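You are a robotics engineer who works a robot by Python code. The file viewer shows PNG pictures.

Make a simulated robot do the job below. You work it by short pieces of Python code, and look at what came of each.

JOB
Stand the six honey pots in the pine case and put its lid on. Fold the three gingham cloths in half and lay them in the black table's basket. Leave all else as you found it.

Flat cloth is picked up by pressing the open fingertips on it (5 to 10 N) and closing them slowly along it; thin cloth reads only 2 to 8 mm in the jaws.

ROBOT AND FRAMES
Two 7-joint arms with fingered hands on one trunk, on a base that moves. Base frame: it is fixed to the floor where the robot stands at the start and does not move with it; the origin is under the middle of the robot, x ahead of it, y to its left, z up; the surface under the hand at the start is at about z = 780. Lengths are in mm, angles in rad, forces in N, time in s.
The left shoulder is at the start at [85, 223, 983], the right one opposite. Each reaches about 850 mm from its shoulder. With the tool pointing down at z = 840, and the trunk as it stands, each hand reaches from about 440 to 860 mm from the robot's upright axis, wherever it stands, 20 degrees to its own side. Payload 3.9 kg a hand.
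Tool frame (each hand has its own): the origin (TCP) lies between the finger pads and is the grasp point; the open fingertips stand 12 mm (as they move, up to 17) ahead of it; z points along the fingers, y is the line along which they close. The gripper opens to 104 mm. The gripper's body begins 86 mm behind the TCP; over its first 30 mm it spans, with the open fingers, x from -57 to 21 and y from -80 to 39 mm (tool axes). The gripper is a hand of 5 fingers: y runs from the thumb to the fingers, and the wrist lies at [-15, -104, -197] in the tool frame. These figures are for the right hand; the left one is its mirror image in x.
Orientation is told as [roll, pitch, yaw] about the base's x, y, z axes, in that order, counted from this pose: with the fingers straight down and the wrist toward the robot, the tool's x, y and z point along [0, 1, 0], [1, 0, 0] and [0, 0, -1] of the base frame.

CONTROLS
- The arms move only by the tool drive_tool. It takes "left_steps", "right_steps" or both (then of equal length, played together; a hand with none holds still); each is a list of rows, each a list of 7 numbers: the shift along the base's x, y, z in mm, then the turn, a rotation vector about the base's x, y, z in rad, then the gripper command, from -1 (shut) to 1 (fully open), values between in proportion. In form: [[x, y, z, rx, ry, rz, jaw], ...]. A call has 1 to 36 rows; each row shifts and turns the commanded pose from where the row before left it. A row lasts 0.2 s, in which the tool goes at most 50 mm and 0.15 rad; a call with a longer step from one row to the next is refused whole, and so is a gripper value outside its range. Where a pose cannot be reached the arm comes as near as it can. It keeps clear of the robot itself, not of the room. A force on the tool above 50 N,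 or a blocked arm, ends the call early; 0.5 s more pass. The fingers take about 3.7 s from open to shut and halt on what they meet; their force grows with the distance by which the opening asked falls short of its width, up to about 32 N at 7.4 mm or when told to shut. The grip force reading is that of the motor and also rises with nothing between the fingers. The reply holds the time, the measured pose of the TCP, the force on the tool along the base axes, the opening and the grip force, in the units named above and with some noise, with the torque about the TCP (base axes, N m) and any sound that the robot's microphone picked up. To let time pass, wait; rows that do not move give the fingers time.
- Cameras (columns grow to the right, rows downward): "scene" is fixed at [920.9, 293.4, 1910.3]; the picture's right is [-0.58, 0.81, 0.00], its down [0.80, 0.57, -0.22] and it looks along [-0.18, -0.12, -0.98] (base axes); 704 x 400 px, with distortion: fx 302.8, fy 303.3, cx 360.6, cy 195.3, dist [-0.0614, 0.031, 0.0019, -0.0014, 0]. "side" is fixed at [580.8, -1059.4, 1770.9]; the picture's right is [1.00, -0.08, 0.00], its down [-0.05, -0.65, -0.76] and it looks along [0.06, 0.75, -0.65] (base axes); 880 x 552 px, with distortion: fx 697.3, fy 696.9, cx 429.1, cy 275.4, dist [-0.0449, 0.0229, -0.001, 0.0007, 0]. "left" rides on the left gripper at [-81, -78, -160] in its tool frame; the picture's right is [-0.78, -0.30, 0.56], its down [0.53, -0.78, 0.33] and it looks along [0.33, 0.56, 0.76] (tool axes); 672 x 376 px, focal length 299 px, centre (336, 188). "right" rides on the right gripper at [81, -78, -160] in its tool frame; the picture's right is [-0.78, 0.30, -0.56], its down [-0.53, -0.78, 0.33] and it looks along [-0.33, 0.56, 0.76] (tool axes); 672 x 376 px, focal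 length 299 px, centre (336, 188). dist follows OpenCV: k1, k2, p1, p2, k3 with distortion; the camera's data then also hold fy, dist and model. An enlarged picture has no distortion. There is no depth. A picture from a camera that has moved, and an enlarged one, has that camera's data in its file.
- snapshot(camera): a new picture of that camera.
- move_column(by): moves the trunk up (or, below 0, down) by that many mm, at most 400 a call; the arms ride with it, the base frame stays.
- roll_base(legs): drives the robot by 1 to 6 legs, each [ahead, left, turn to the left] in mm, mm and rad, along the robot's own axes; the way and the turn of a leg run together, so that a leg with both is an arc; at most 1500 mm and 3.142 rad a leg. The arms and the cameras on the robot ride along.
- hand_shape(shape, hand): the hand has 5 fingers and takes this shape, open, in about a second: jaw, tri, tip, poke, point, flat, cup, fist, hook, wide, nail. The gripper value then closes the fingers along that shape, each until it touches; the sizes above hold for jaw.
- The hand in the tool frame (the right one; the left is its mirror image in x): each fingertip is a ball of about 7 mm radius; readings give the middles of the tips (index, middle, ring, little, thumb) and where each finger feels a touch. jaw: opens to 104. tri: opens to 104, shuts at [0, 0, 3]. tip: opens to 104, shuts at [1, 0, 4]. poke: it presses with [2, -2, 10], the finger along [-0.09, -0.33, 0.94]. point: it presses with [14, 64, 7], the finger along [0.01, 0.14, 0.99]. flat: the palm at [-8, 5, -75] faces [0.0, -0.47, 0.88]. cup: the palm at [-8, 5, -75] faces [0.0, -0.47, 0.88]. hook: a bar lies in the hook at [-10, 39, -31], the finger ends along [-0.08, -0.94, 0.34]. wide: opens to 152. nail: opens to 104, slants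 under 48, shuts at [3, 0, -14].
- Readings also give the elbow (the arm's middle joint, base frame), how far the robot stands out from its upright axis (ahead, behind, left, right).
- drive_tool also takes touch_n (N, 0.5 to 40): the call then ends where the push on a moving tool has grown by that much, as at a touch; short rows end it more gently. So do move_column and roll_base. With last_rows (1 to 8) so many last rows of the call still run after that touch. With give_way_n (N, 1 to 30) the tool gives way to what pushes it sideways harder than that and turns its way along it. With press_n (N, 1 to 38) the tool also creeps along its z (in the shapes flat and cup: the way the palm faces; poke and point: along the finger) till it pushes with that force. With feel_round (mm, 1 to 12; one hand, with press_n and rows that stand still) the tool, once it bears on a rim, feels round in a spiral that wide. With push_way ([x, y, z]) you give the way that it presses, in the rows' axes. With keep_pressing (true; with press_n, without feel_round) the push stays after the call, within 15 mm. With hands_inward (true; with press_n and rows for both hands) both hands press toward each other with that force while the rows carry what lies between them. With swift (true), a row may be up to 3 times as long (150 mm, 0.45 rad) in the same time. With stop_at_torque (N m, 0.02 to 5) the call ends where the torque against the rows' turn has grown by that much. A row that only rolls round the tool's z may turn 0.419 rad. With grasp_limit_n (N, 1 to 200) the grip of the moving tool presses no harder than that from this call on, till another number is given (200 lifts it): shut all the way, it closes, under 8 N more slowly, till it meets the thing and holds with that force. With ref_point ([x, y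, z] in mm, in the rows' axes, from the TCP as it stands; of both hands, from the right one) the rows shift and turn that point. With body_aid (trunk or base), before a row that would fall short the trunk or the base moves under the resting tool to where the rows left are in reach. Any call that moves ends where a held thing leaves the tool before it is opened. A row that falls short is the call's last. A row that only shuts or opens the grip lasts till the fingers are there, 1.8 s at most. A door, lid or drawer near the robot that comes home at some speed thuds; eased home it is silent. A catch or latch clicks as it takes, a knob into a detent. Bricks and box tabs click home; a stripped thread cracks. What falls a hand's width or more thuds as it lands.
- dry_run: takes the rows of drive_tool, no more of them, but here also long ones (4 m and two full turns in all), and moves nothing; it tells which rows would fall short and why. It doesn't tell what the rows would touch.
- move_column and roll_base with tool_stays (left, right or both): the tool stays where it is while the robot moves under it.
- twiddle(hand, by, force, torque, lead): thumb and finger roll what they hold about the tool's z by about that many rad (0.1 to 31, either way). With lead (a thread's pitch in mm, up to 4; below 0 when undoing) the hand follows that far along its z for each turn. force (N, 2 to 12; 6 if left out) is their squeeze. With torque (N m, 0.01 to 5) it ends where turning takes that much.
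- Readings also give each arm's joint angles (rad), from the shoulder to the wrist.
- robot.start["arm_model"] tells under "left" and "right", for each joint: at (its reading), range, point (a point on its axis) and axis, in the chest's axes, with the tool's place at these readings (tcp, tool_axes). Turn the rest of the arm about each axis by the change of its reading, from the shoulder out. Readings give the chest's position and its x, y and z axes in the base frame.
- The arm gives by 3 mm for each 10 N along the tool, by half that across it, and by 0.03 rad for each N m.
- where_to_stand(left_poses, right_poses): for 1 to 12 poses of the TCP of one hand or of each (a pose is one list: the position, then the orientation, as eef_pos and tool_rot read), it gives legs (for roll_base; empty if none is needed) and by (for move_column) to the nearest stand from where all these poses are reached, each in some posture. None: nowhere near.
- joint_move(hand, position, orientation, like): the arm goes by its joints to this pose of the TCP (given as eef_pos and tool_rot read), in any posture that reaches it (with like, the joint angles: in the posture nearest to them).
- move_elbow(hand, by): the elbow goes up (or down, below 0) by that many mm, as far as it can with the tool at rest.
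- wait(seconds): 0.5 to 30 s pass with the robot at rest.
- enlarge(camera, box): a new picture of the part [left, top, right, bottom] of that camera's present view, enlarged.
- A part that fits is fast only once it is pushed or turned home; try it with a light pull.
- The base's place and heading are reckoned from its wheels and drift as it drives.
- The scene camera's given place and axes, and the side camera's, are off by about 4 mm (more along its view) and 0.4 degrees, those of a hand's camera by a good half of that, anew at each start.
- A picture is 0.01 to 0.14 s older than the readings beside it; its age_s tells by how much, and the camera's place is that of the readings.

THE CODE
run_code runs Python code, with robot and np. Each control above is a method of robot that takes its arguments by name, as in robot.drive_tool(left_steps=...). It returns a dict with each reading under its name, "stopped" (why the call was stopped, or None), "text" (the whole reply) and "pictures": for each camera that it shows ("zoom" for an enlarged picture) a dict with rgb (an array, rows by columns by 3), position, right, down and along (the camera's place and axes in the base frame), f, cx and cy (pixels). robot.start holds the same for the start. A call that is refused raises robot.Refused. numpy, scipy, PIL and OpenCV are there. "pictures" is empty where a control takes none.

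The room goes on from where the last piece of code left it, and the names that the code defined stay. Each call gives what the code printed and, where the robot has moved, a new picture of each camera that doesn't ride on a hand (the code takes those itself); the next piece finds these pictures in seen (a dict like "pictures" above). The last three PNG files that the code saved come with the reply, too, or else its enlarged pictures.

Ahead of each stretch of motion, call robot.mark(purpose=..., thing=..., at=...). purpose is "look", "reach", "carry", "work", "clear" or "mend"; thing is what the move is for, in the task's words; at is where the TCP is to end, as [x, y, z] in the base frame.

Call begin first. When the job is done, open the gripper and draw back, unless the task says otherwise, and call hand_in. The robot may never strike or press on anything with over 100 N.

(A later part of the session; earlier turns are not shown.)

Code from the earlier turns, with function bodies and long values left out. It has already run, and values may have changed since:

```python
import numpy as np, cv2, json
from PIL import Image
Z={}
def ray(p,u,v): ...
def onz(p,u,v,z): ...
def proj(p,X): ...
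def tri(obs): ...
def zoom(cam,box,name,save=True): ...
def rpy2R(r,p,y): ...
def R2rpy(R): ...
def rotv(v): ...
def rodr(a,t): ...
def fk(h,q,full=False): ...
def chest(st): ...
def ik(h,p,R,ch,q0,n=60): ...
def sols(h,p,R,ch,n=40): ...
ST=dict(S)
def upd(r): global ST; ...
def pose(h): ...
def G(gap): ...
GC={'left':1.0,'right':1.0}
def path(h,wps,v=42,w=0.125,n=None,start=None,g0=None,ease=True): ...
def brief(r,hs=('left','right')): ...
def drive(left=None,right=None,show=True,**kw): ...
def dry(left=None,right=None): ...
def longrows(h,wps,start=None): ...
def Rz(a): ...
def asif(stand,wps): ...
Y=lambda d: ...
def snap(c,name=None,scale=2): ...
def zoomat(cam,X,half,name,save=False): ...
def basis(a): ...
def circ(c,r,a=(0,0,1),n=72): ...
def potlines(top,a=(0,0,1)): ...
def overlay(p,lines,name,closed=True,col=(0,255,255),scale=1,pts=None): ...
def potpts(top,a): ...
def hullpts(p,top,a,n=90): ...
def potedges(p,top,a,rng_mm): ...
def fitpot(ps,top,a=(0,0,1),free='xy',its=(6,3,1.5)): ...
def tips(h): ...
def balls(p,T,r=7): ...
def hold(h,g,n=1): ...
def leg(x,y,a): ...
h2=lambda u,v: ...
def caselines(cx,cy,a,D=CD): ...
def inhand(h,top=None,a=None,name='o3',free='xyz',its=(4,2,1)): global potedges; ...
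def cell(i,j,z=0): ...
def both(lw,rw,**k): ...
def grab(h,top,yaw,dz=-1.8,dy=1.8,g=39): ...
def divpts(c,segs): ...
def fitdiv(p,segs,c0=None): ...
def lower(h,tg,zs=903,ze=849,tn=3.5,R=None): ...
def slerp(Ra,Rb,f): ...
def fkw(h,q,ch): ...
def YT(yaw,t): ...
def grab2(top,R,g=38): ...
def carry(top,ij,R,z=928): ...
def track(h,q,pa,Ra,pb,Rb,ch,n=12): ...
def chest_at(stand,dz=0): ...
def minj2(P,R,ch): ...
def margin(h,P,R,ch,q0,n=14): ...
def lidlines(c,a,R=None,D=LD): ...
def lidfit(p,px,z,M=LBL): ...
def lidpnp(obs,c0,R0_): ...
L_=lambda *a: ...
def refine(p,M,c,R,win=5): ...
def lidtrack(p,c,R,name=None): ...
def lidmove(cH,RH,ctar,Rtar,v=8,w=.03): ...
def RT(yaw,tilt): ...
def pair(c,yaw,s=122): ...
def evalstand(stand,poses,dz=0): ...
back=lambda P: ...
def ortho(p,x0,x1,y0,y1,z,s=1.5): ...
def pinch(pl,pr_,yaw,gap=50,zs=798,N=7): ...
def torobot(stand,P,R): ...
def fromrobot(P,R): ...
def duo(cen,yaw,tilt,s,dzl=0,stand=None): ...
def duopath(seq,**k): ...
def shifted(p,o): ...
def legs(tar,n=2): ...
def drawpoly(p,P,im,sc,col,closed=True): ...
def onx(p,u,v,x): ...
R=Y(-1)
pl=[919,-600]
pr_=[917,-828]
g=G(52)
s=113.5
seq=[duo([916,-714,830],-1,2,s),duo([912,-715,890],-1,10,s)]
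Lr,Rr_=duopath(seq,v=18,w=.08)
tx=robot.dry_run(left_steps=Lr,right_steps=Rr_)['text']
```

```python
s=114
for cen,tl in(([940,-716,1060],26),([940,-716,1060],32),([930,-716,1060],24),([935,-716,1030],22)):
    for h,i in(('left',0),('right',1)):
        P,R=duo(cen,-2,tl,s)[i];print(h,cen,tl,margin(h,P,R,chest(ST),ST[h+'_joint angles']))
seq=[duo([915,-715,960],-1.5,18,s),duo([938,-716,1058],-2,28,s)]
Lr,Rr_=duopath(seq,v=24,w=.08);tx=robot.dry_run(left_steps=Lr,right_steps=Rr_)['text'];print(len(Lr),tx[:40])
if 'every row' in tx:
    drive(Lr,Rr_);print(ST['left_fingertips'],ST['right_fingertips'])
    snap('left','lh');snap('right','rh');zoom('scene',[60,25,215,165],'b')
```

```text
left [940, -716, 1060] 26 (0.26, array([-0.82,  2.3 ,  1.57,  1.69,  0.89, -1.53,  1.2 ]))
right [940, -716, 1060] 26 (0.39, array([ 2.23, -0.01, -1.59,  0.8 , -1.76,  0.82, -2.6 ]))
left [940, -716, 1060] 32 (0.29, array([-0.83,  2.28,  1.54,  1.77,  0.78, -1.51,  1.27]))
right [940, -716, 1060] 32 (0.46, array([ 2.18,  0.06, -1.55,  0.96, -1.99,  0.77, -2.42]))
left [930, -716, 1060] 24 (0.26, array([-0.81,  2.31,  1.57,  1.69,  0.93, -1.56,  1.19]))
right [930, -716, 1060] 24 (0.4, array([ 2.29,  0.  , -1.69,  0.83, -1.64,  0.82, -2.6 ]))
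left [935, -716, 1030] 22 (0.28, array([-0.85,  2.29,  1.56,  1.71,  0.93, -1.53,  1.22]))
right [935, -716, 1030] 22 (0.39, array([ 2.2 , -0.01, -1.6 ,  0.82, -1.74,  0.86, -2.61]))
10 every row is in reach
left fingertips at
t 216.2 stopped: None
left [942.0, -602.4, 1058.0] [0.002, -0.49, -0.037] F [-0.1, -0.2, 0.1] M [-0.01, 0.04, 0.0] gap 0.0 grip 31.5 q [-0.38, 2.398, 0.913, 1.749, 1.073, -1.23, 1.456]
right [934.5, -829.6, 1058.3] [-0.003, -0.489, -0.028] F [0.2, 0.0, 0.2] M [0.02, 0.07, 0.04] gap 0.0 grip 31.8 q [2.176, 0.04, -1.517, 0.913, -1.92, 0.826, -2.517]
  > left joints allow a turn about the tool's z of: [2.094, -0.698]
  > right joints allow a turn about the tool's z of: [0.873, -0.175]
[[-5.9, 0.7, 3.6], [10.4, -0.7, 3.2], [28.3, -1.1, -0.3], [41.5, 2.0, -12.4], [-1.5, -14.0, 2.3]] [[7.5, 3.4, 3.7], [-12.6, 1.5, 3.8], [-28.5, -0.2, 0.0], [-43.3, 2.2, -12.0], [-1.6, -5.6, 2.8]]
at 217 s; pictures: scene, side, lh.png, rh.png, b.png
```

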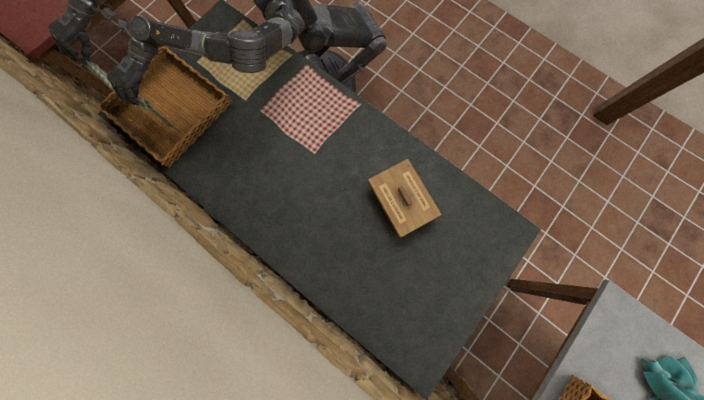

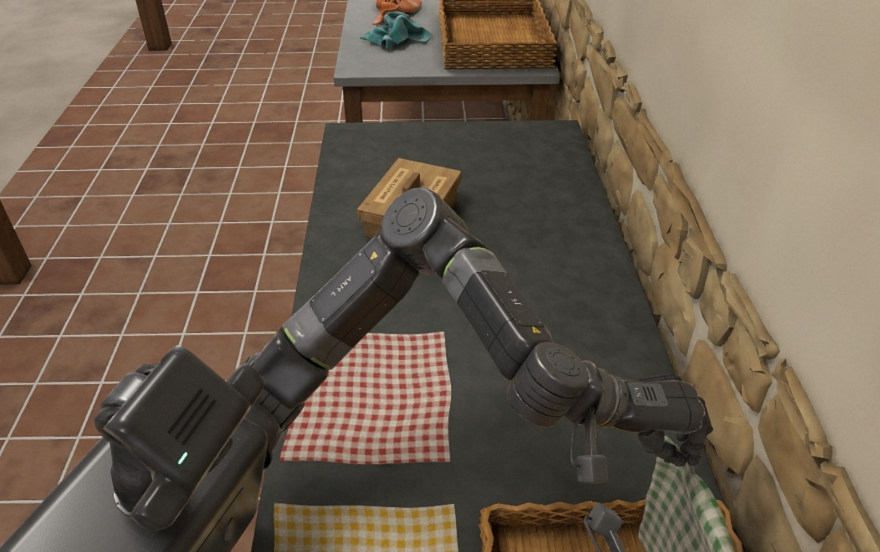

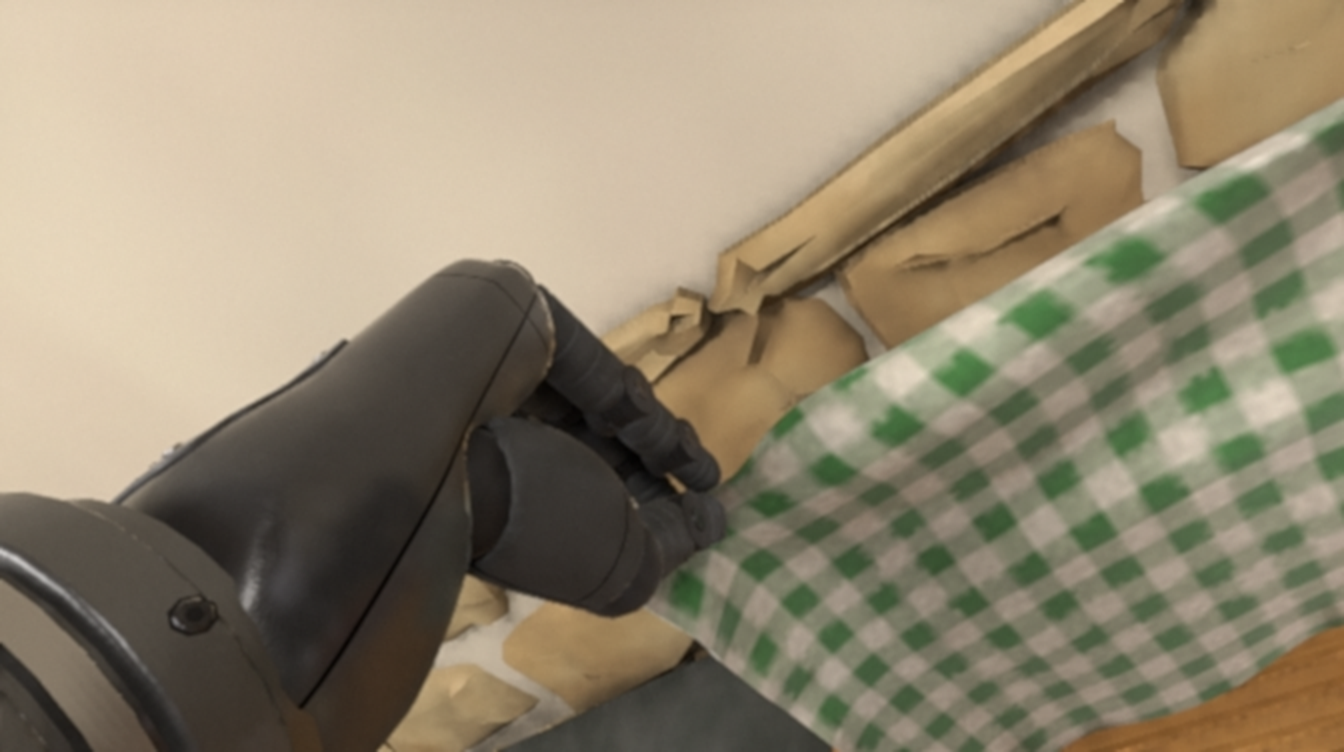

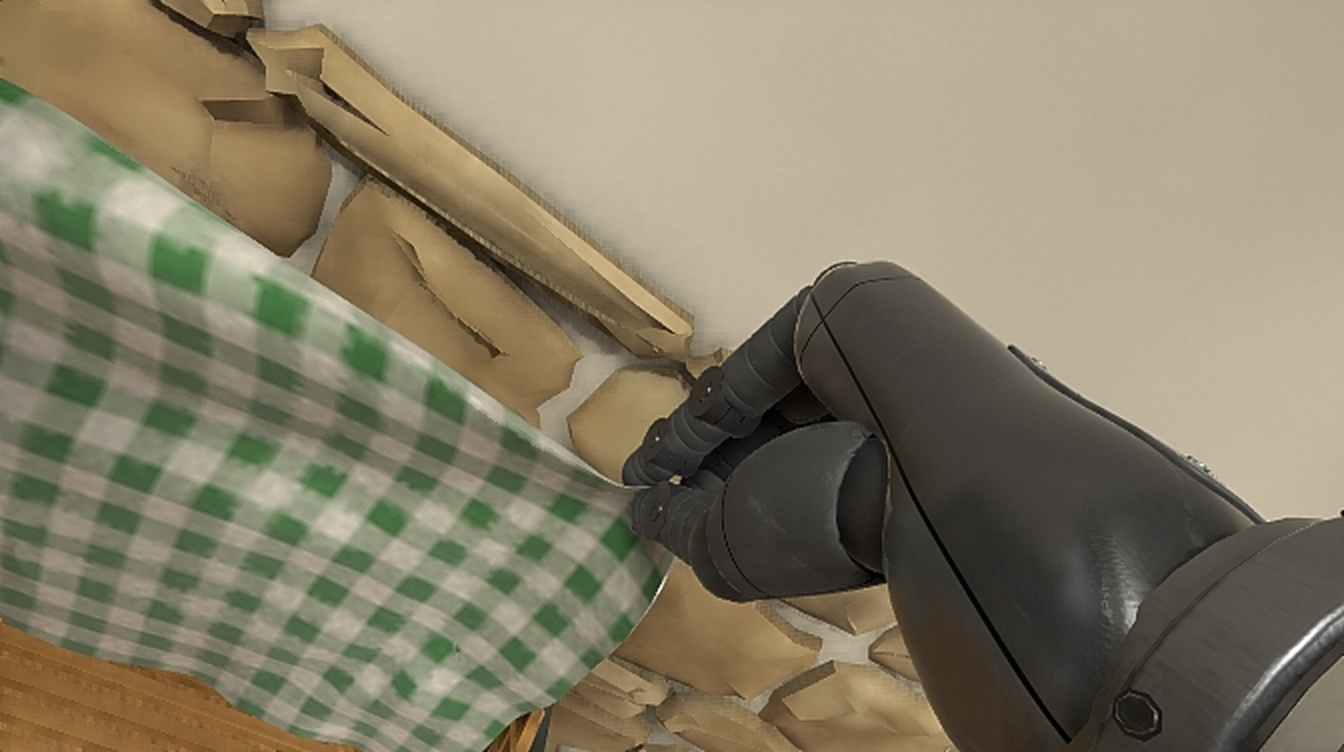

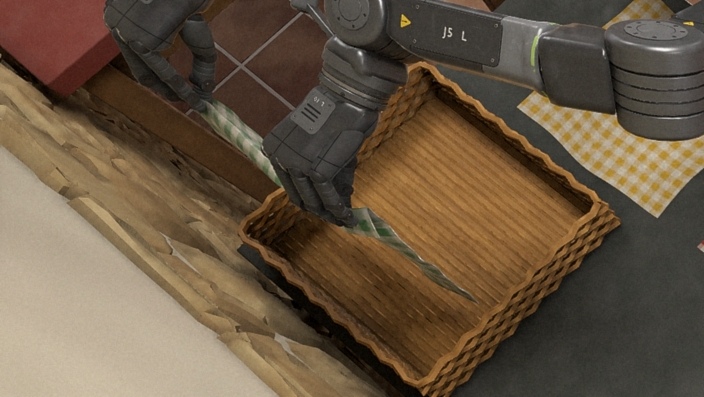

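```python
zoom('side',[600,430,794,552],'a')
for x in (925,940,955):
    print(x,'sceneL',onx(Z['b'],475,300,x).round(),'lh',[onx(Z['lh'],*h2(*q),x).round() for q in((1065,750),(1200,700),(1340,630))],'rh',[onx(Z['rh'],*h2(*q),x).round() for q in((0,620),(200,680),(360,745))])
def orthox(p,x,y0,y1,z0,z1,s=2):
    zs=np.arange(z1,z0,-1/s);ys=np.arange(y1,y0,-1/s);Yg,Zg=np.meshgrid(ys,zs);uv=proj(p,np.c_[np.full(Yg.size,x),Yg.ravel(),Zg.ravel()]).astype(np.float32).reshape(*Yg.shape,2)
    im=cv2.remap(p['rgb'],uv[...,0],uv[...,1],cv2.INTER_CUBIC)
    for z in range(int(np.ceil(z0/50))*50,int(z1)+1,50): r_=int((z1-z)*s);cv2.line(im,(0,r_),(8,r_),(0,255,255),1);cv2.putText(im,str(z),(10,r_+4),0,.4,(0,255,255),1)
    for y in range(int(np.ceil(y0/50))*50,int(y1)+1,50): c_=int((y1-y)*s);cv2.line(im,(c_,0),(c_,8),(0,255,255),1);cv2.putText(im,str(y),(c_-14,22),0,.4,(0,255,255),1)
    return im
Image.fromarray(np.concatenate([orthox(Z['lh'],940,-900,-520,780,1090),orthox(Z['rh'],940,-900,-520,780,1090)],1)).save('o1.png')
```

```text
925 sceneL [  925. -1257.   -34.] lh [array([ 925., -643.,  857.]), array([ 925., -697.,  857.]), array([ 925., -747.,  869.])] rh [array([ 925., -683.,  879.]), array([ 925., -747.,  882.]), array([ 925., -814.,  871.])]
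940 sceneL [  940. -6927. -7148.] lh [array([ 940., -639.,  822.]), array([ 940., -699.,  822.]), array([ 940., -755.,  835.])] rh [array([ 940., -676.,  847.]), array([ 940., -747.,  850.]), array([ 940., -823.,  838.])]
955 sceneL [   955. -12597. -14262.] lh [array([ 955., -635.,  786.]), array([ 955., -701.,  786.]), array([ 955., -763.,  801.])] rh [array([ 955., -669.,  814.]), array([ 955., -748.,  818.]), array([ 955., -831.,  804.])]
at 219 s; pictures: a.png, o1.png
```

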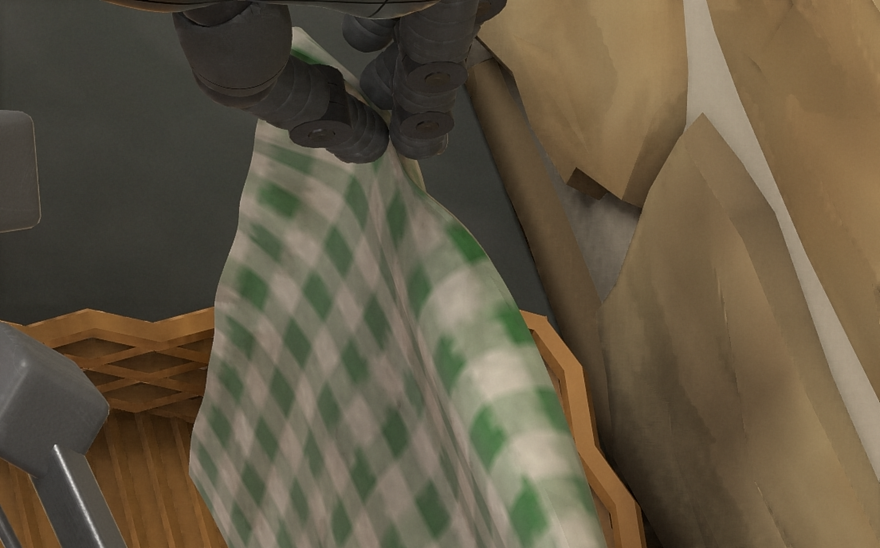

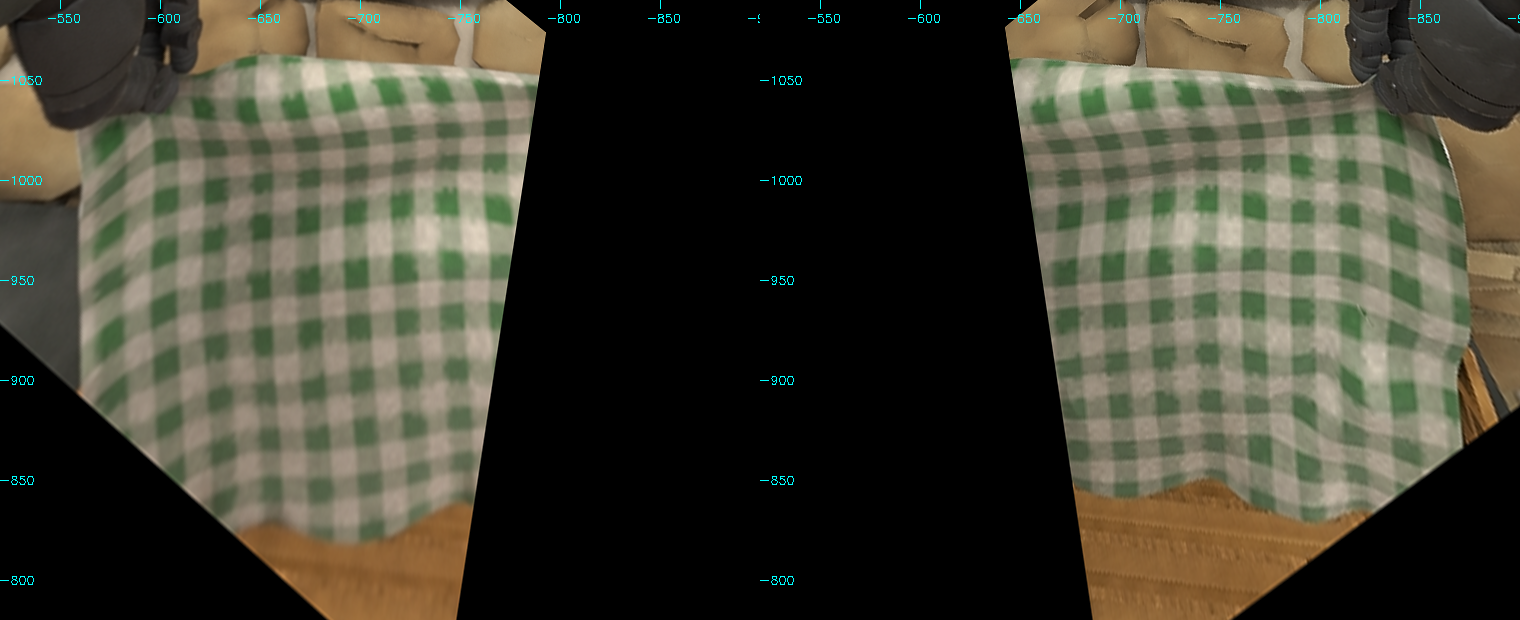

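```python
snap('left','lh',1);snap('right','rh',1);zoom('scene',[60,25,215,165],'b');zoom('side',[600,430,794,552],'a')
Image.fromarray(np.concatenate([orthox(Z['lh'],940,-900,-520,780,1090),orthox(Z['rh'],940,-900,-520,780,1090)],1)).save('o1.png')
```

```text
at 219 s; pictures: b.png, a.png, o1.png
```

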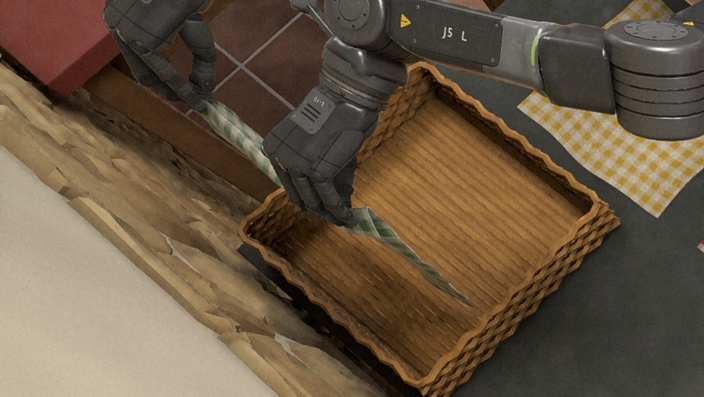

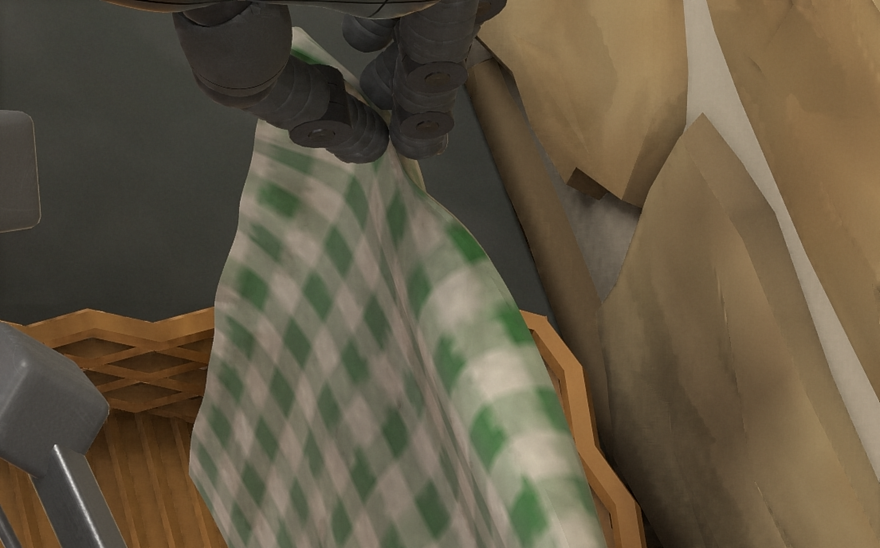

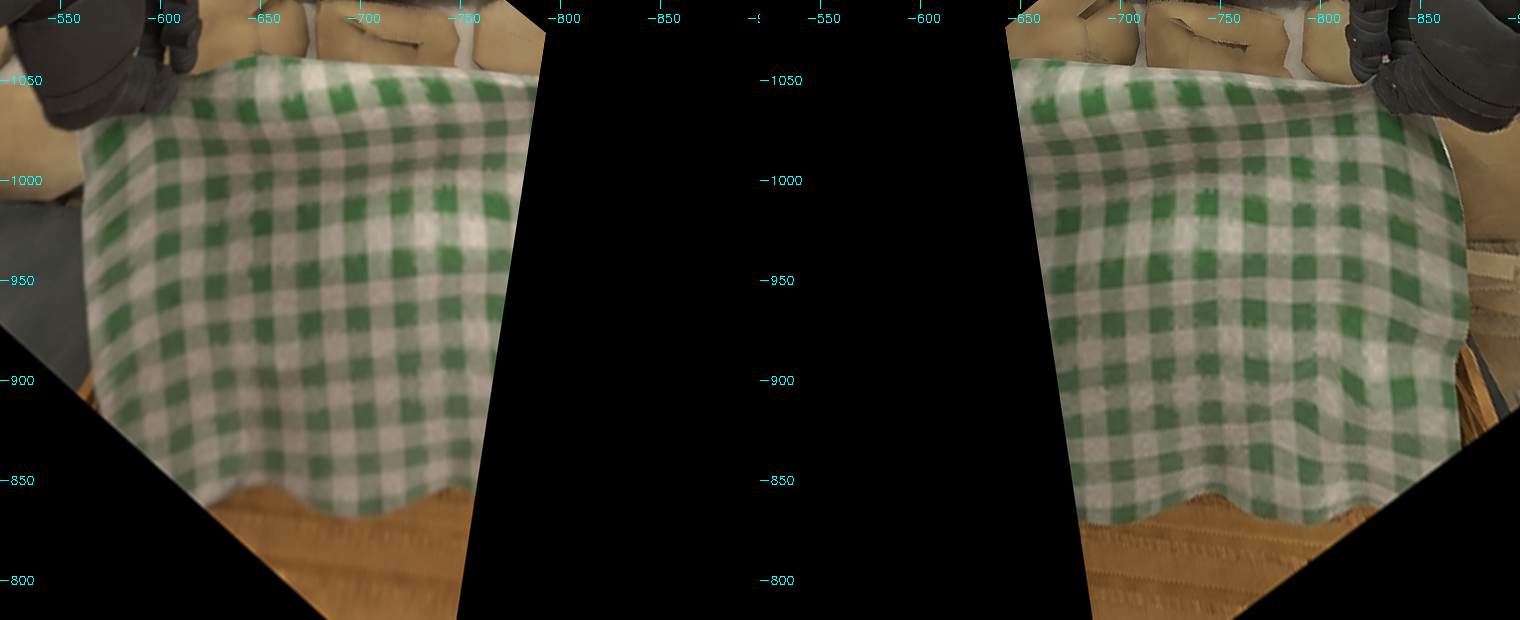

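```python
yw=-2.5
seq=[duo([958,-720,1040],yw,29,s),duo([960,-721,1018],yw,29,s),duo([925,-720,993],yw,26,s),duo([860,-718,950],yw,21,s),duo([820,-716,908],yw,17,s),duo([808,-715,884],yw,15,s),duo([842,-716,868],yw,14,s)]
Lr,Rr_=duopath(seq,v=14,w=.06);tx=robot.dry_run(left_steps=Lr,right_steps=Rr_)['text'];print(len(Lr),tx[:40])
if 'every row' in tx:
    robot.mark(purpose='work',thing='green gingham cloth',at=[895,-718,815])
    drive(Lr,Rr_);print(ST['left_fingertips'],ST['right_fingertips'])
    snap('left','lh');snap('right','rh');zoom('scene',[90,45,215,165],'b')
```

```text
24 every row is in reach
left fingertips at
t 224.6 stopped: None
left [847.3, -601.8, 868.1] [0.0, -0.25, -0.042] F [0.0, -0.5, -0.1] M [-0.02, 0.0, 0.0] gap 0.0 grip 31.9 q [-0.581, 2.337, 0.836, 2.131, 0.967, -1.3, 1.84]
right [836.9, -830.8, 867.9] [0.0, -0.244, -0.047] F [-0.1, 0.4, 0.6] M [0.02, 0.04, 0.01] gap 0.0 grip 31.8 q [2.004, 0.291, -1.676, 1.485, -2.126, 0.93, -2.133]
  > left joints allow a turn about the tool's z of: [3.316, -1.222]
  > right joints allow a turn about the tool's z of: [1.745, -0.349]
[[-5.9, 0.7, 3.6], [10.7, -1.2, 2.9], [28.3, -1.1, -0.3], [41.5, 2.0, -12.4], [-1.5, -14.0, 2.3]] [[7.5, 3.4, 3.7], [-11.7, 1.1, 4.1], [-28.5, -0.2, 0.0], [-43.3, 2.2, -12.0], [-1.6, -5.6, 2.8]]
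at 225 s; pictures: scene, side, lh.png, rh.png, b.png
```

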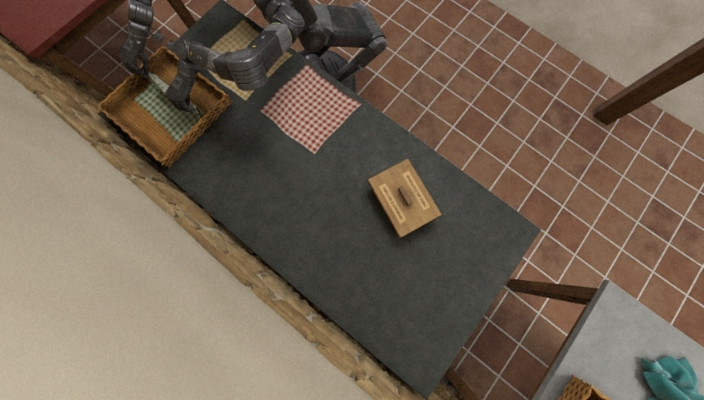

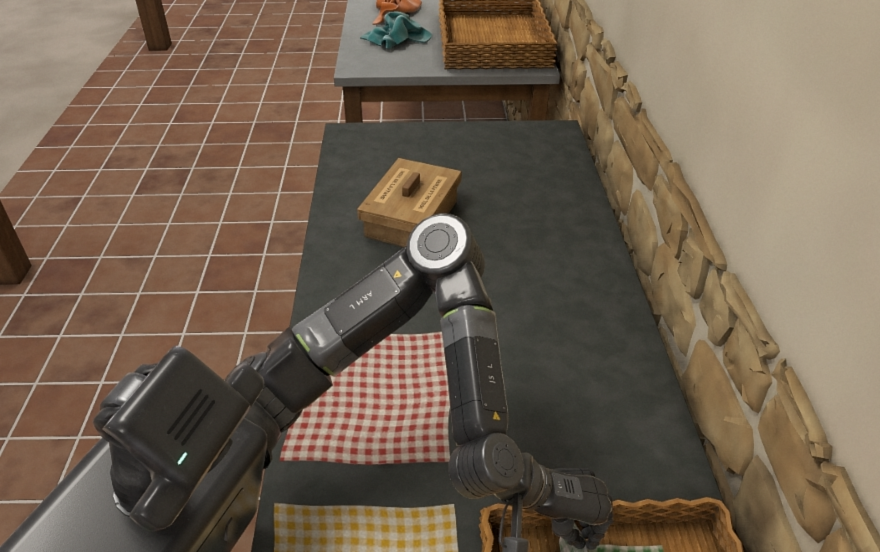

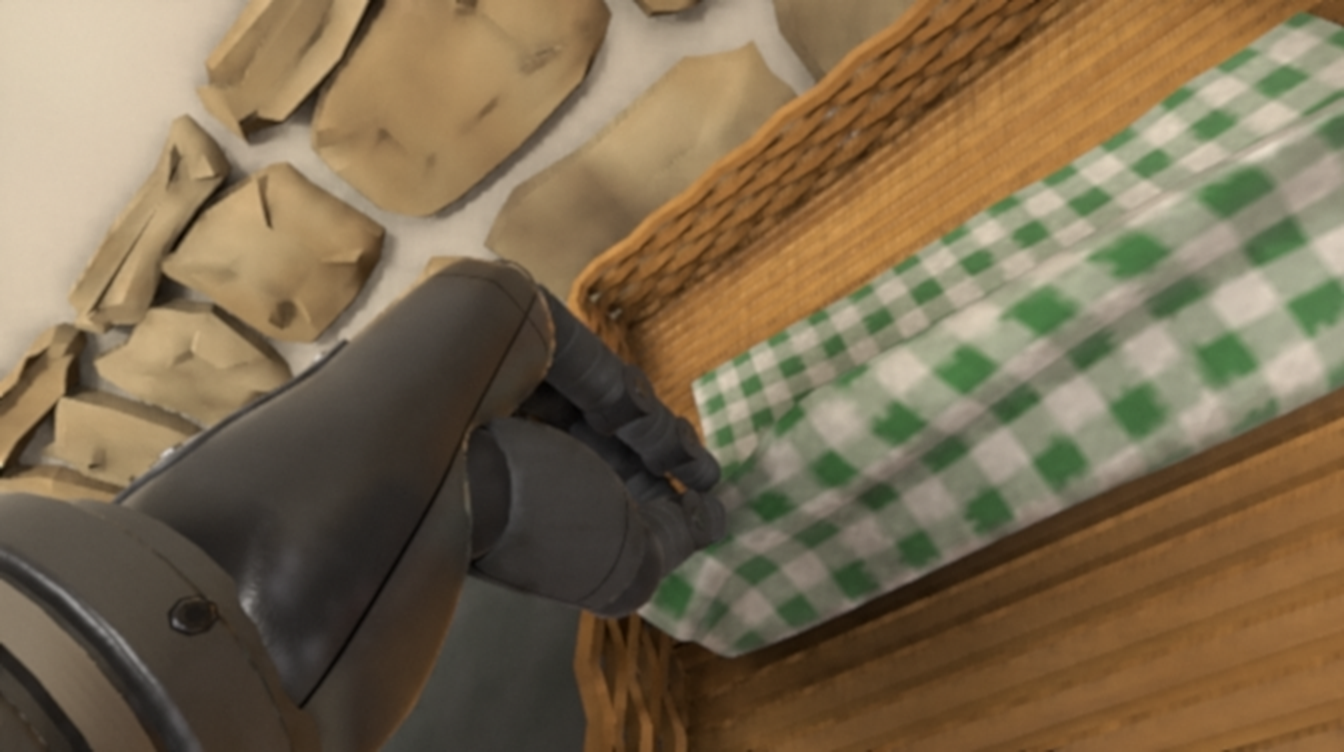

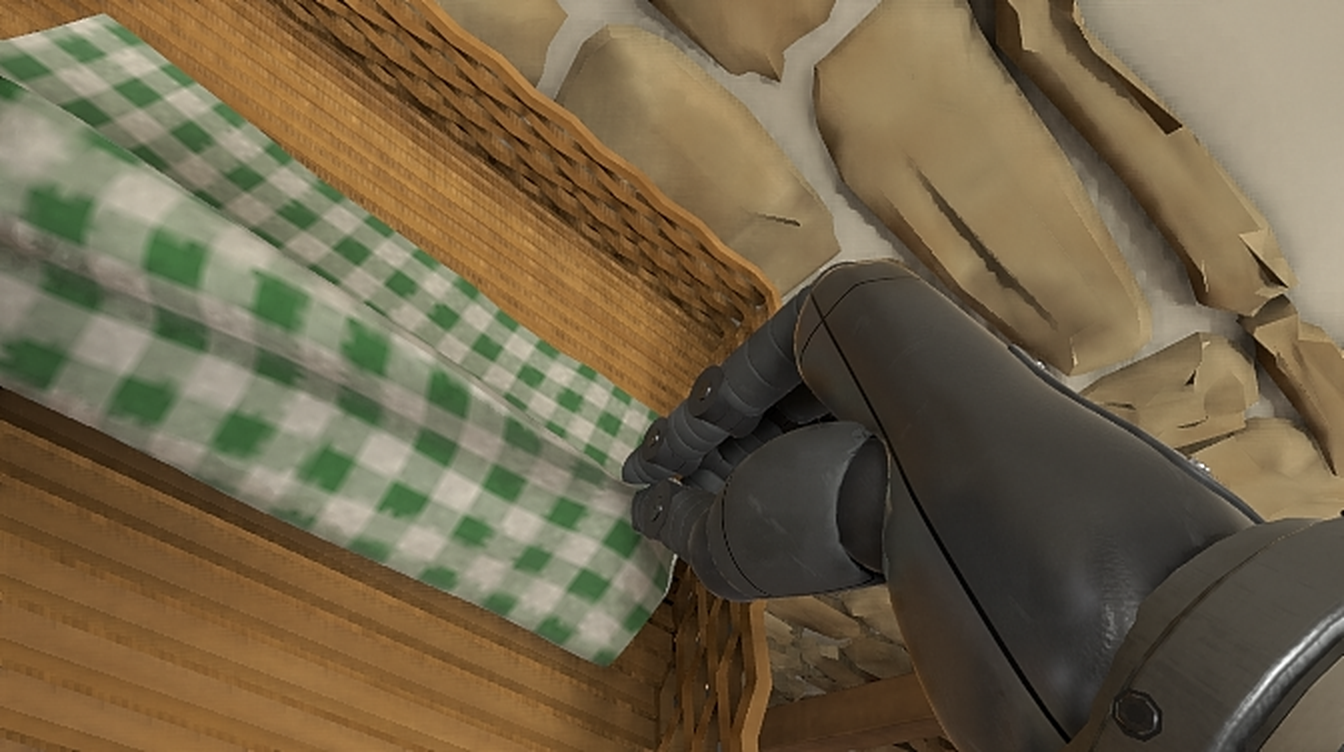

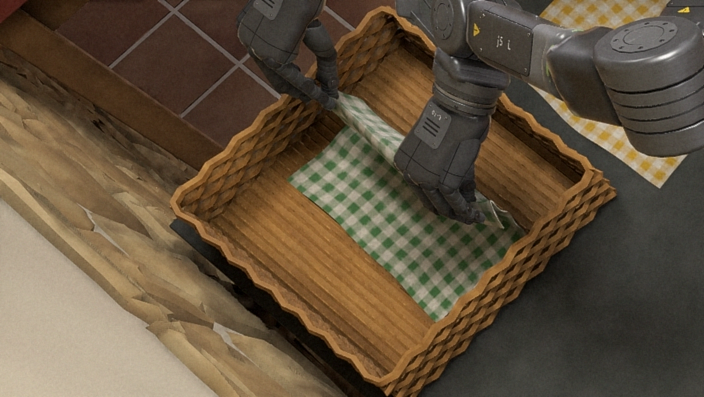

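```python
print('L corner',tri([(Z['lh'],*h2(694,382)),(Z['rh'],*h2(105,14))]),onz(Z['lh'],*h2(694,382),788).round(),onz(Z['rh'],*h2(105,14),788).round())
print('R corner',onz(Z['lh'],*h2(1305,13),788).round(),onz(Z['rh'],*h2(655,412),788).round())
print([onz(Z['lh'],*h2(*q),788).round() for q in((800,322),(900,264),(1000,203),(1110,140),(1200,75))])
print('scene',onz(Z['b'],288,182,788).round(),onz(Z['b'],437,322,788).round())
zoom('scene',[135,62,195,122],'c')
```

```text
L corner (array([ 961.8, -588.1,  803. ]), [0.0, 0.0]) [ 979. -581.  788.] [ 979. -577.  788.]
R corner [ 946. -874.  788.] [ 947. -869.  788.]
[array([ 969., -650.,  788.]), array([ 961., -706.,  788.]), array([ 956., -755.,  788.]), array([ 949., -801.,  788.]), array([ 951., -839.,  788.])]
scene [ 938. -863.  788.] [ 968. -576.  788.]
at 225 s; pictures: c.png
```

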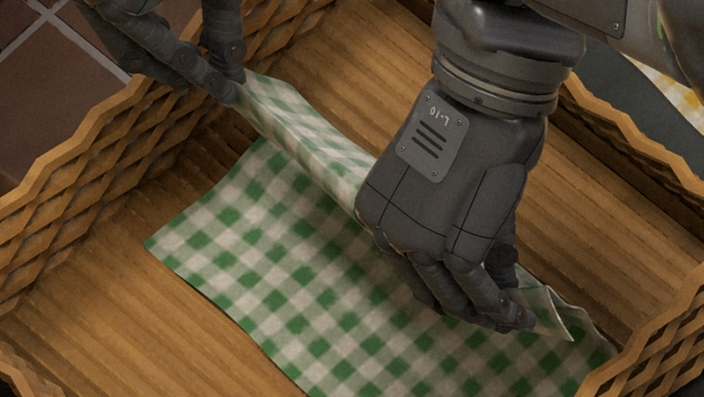

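```python
Image.fromarray(ortho(Z['b'],760,1040,-920,-500,789,s=2.4)).save('o1.png')
Image.fromarray(ortho(Z['rh'],760,1040,-920,-500,789,s=2.4)).save('o2.png')
zoom('side',[520,490,619,552],'a')
```

```text
at 225 s; pictures: o1.png, o2.png, a.png
```

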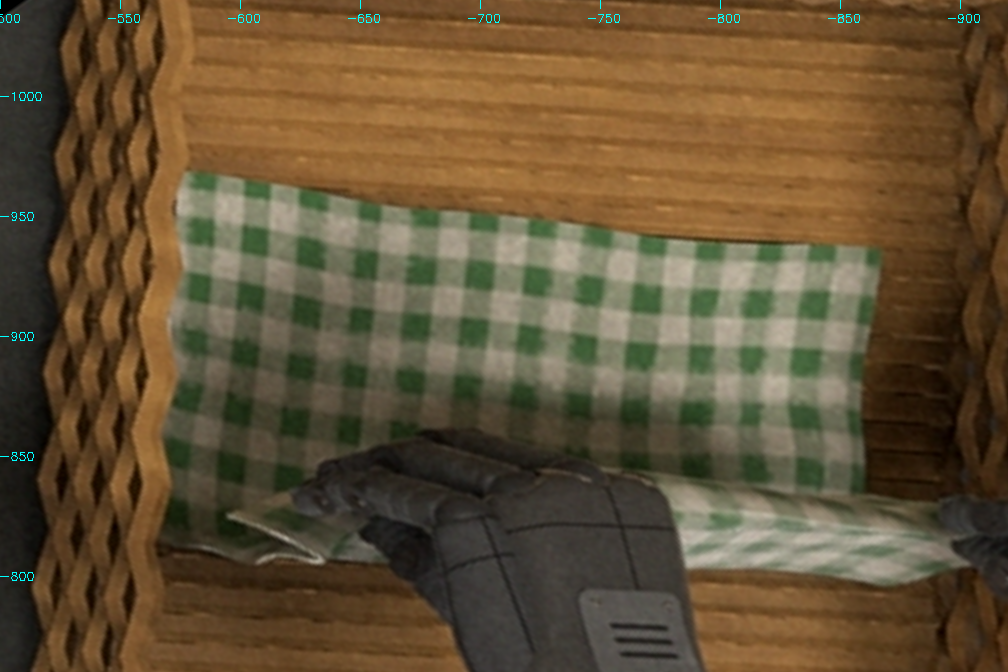

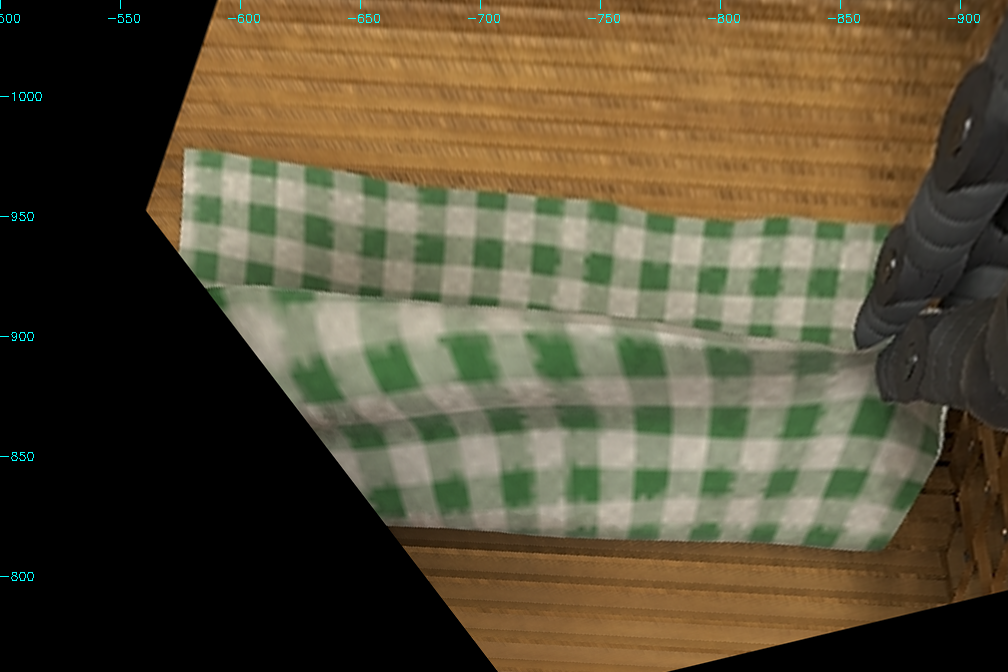

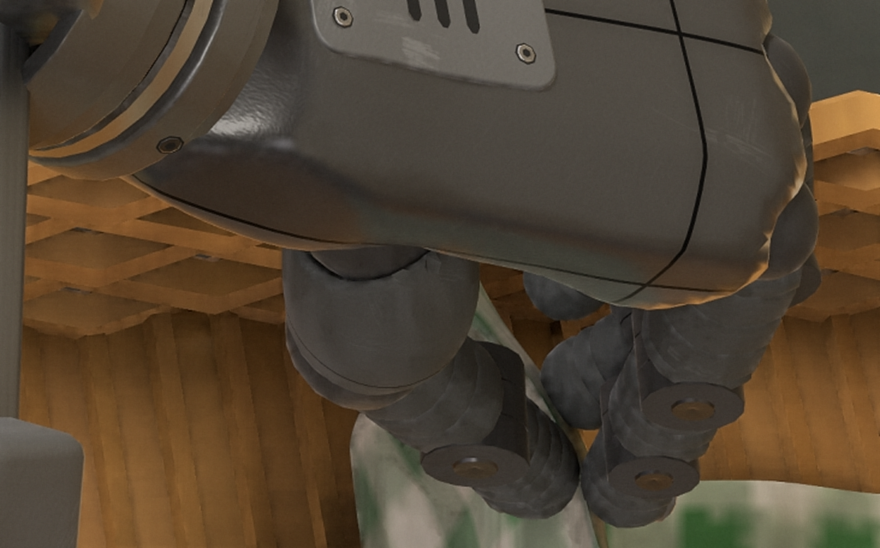

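```python
seq=[duo([885,-721,860],-4.5,22,s),duo([932,-724,842],-6.3,30,s)]
Lr,Rr_=duopath(seq,v=14,w=.06);tx=robot.dry_run(left_steps=Lr,right_steps=Rr_)['text'];print(len(Lr),tx[:400])
if 'every row' in tx:
    drive(Lr,Rr_);print(ST['left_fingertips'],ST['right_fingertips'])
    snap('left','lh');snap('right','rh');zoom('scene',[100,70,200,150],'b')
```

```text
10 every row is in reach
left fingertips at the last pose, as now bent (base frame): [[947.0, -618.0, 839.0], [946.0, -600.0, 838.0], [947.0, -584.0, 841.0], [945.0, -569.0, 853.0], [934.0, -612.0, 834.0]]
right fingertips at the last pose, as now bent (base frame): [[925.0, -830.0, 840.0], [922.0, -849.0, 840.0], [916.0, -865.0, 842.0], [910.0, -879.0, 854.0], [916.0, -837.0, 837.0]]
t 227.2 stopped: None
left [944.0, -611.2, 842.0] [-0.002, -0.525, -0.108] F [0.1, -0.1, 0.2] M [0.0, 0.06, 0.0] gap 0.0 grip 31.7 q [-0.77, 2.356, 0.757, 1.941, 0.478, -1.169, 1.97]
right [919.3, -836.9, 842.6] [-0.002, -0.522, -0.11] F [-0.4, -0.7, 0.8] M [0.03, 0.09, 0.07] gap 0.0 grip 31.8 q [1.841, 0.166, -1.677, 1.264, -2.621, 0.759, -1.864]
  > left joints allow a turn about the tool's z of: [2.967, -1.222]
  > right joints allow a turn about the tool's z of: [1.396, -0.524]
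[[-5.9, 0.7, 3.6], [10.7, -1.2, 2.9], [28.3, -1.1, -0.3], [41.5, 2.0, -12.4], [-1.5, -14.0, 2.3]] [[7.5, 3.4, 3.7], [-11.7, 1.1, 4.1], [-28.5, -0.2, 0.0], [-43.3, 2.2, -12.0], [-1.6, -5.6, 2.8]]
at 228 s; pictures: scene, side, lh.png, rh.png, b.png
```

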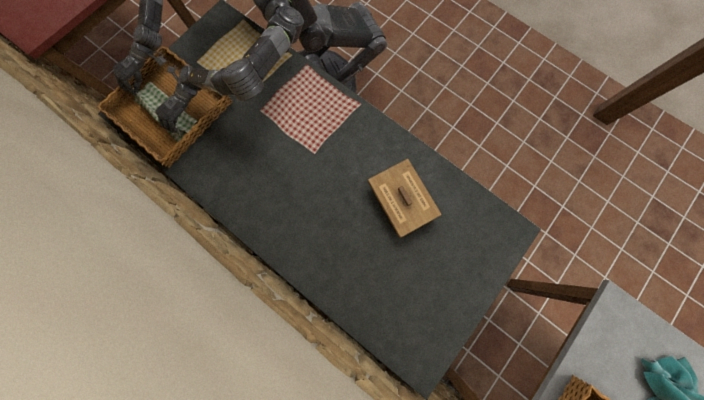

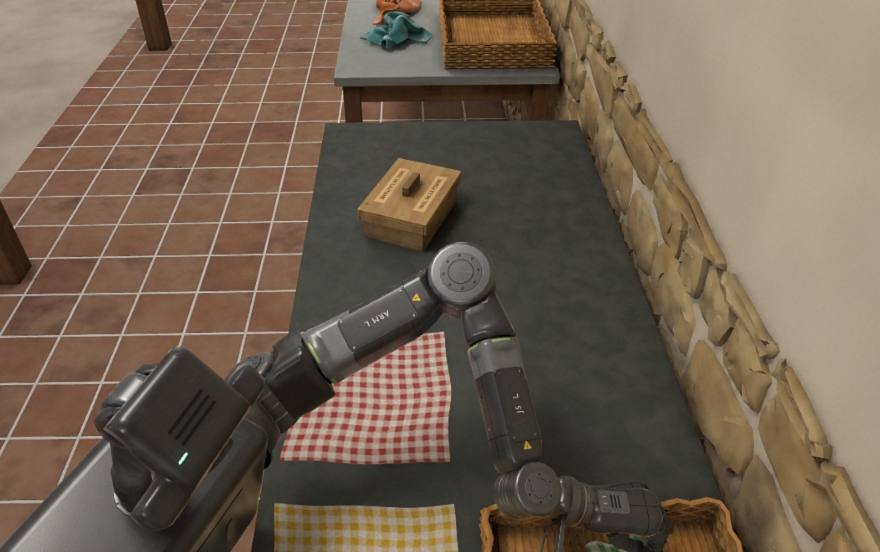

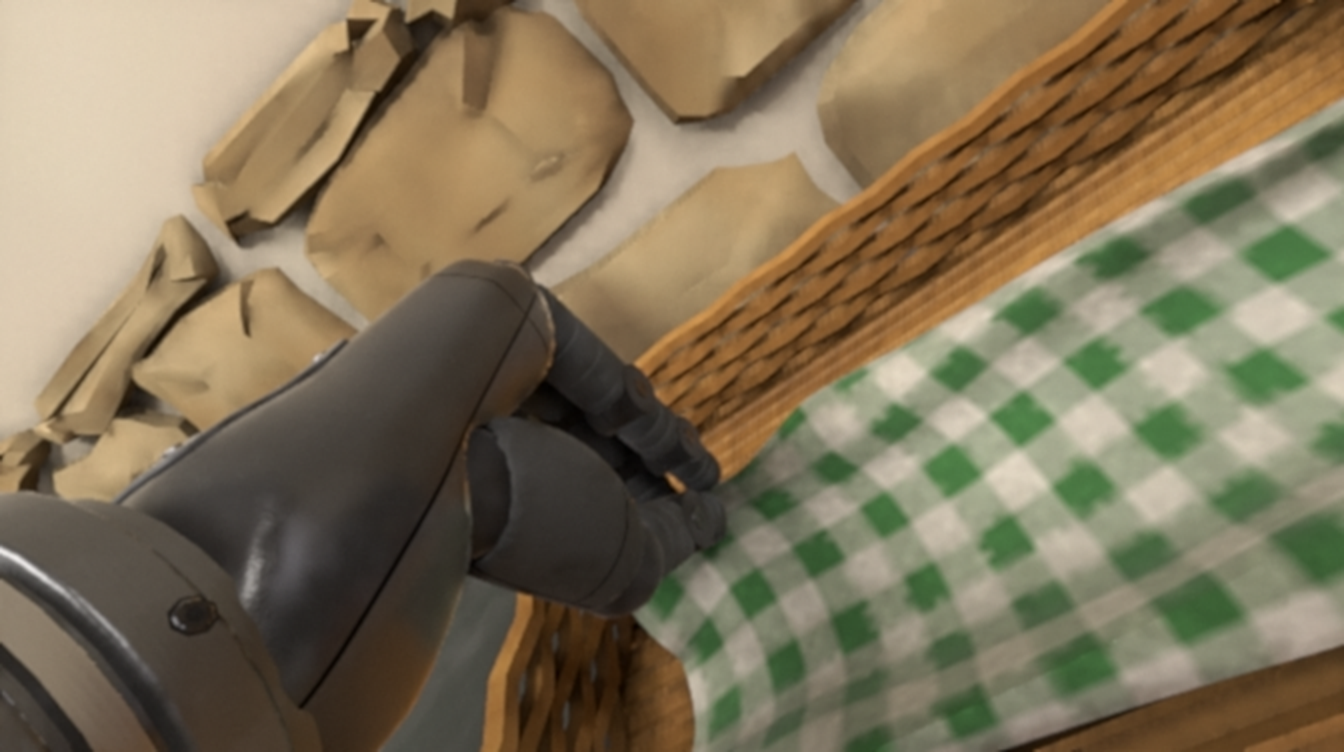

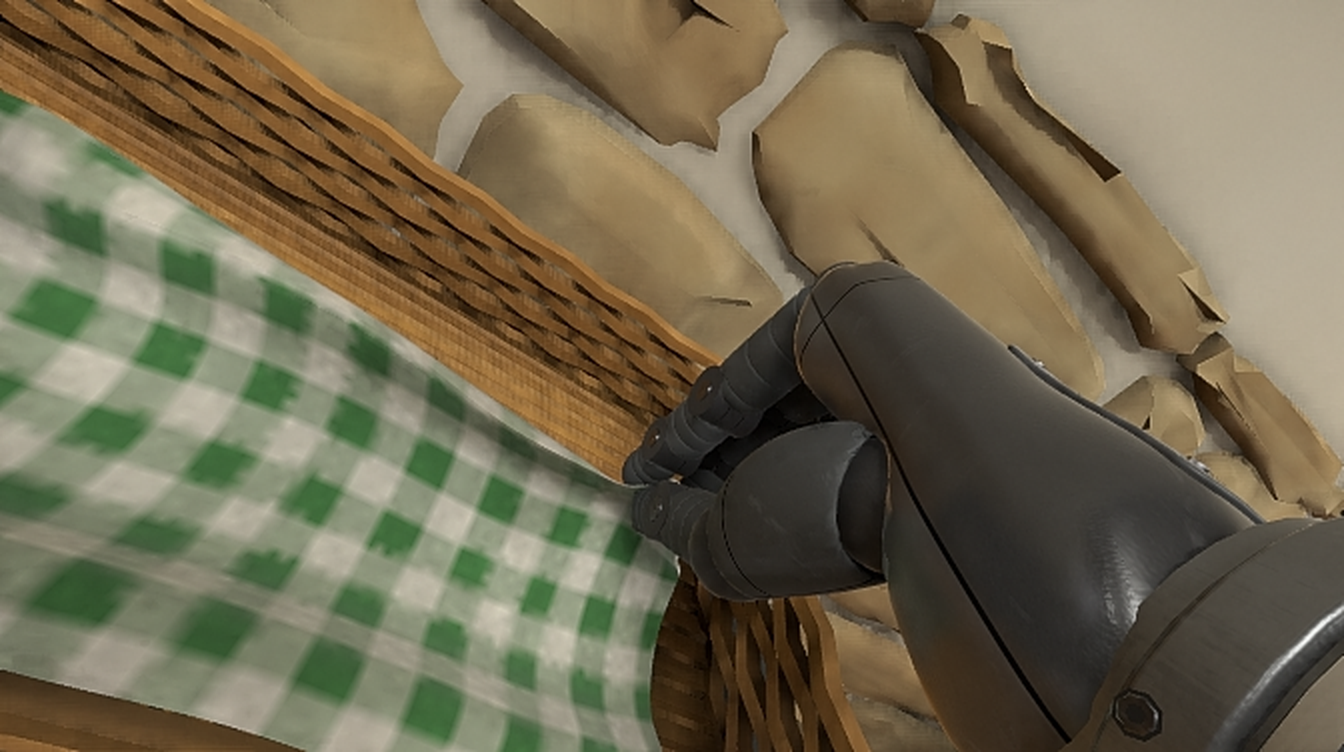

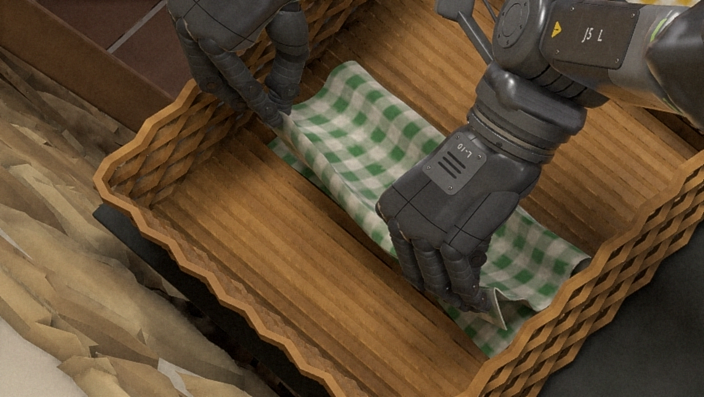

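```python
zoom('scene',[125,78,170,112],'c')
zoom('scene',[150,112,195,146],'d')
Image.fromarray(ortho(Z['b'],760,1040,-920,-500,789,s=2.4)).save('o1.png')
```

```text
at 228 s; pictures: c.png, d.png, o1.png
```

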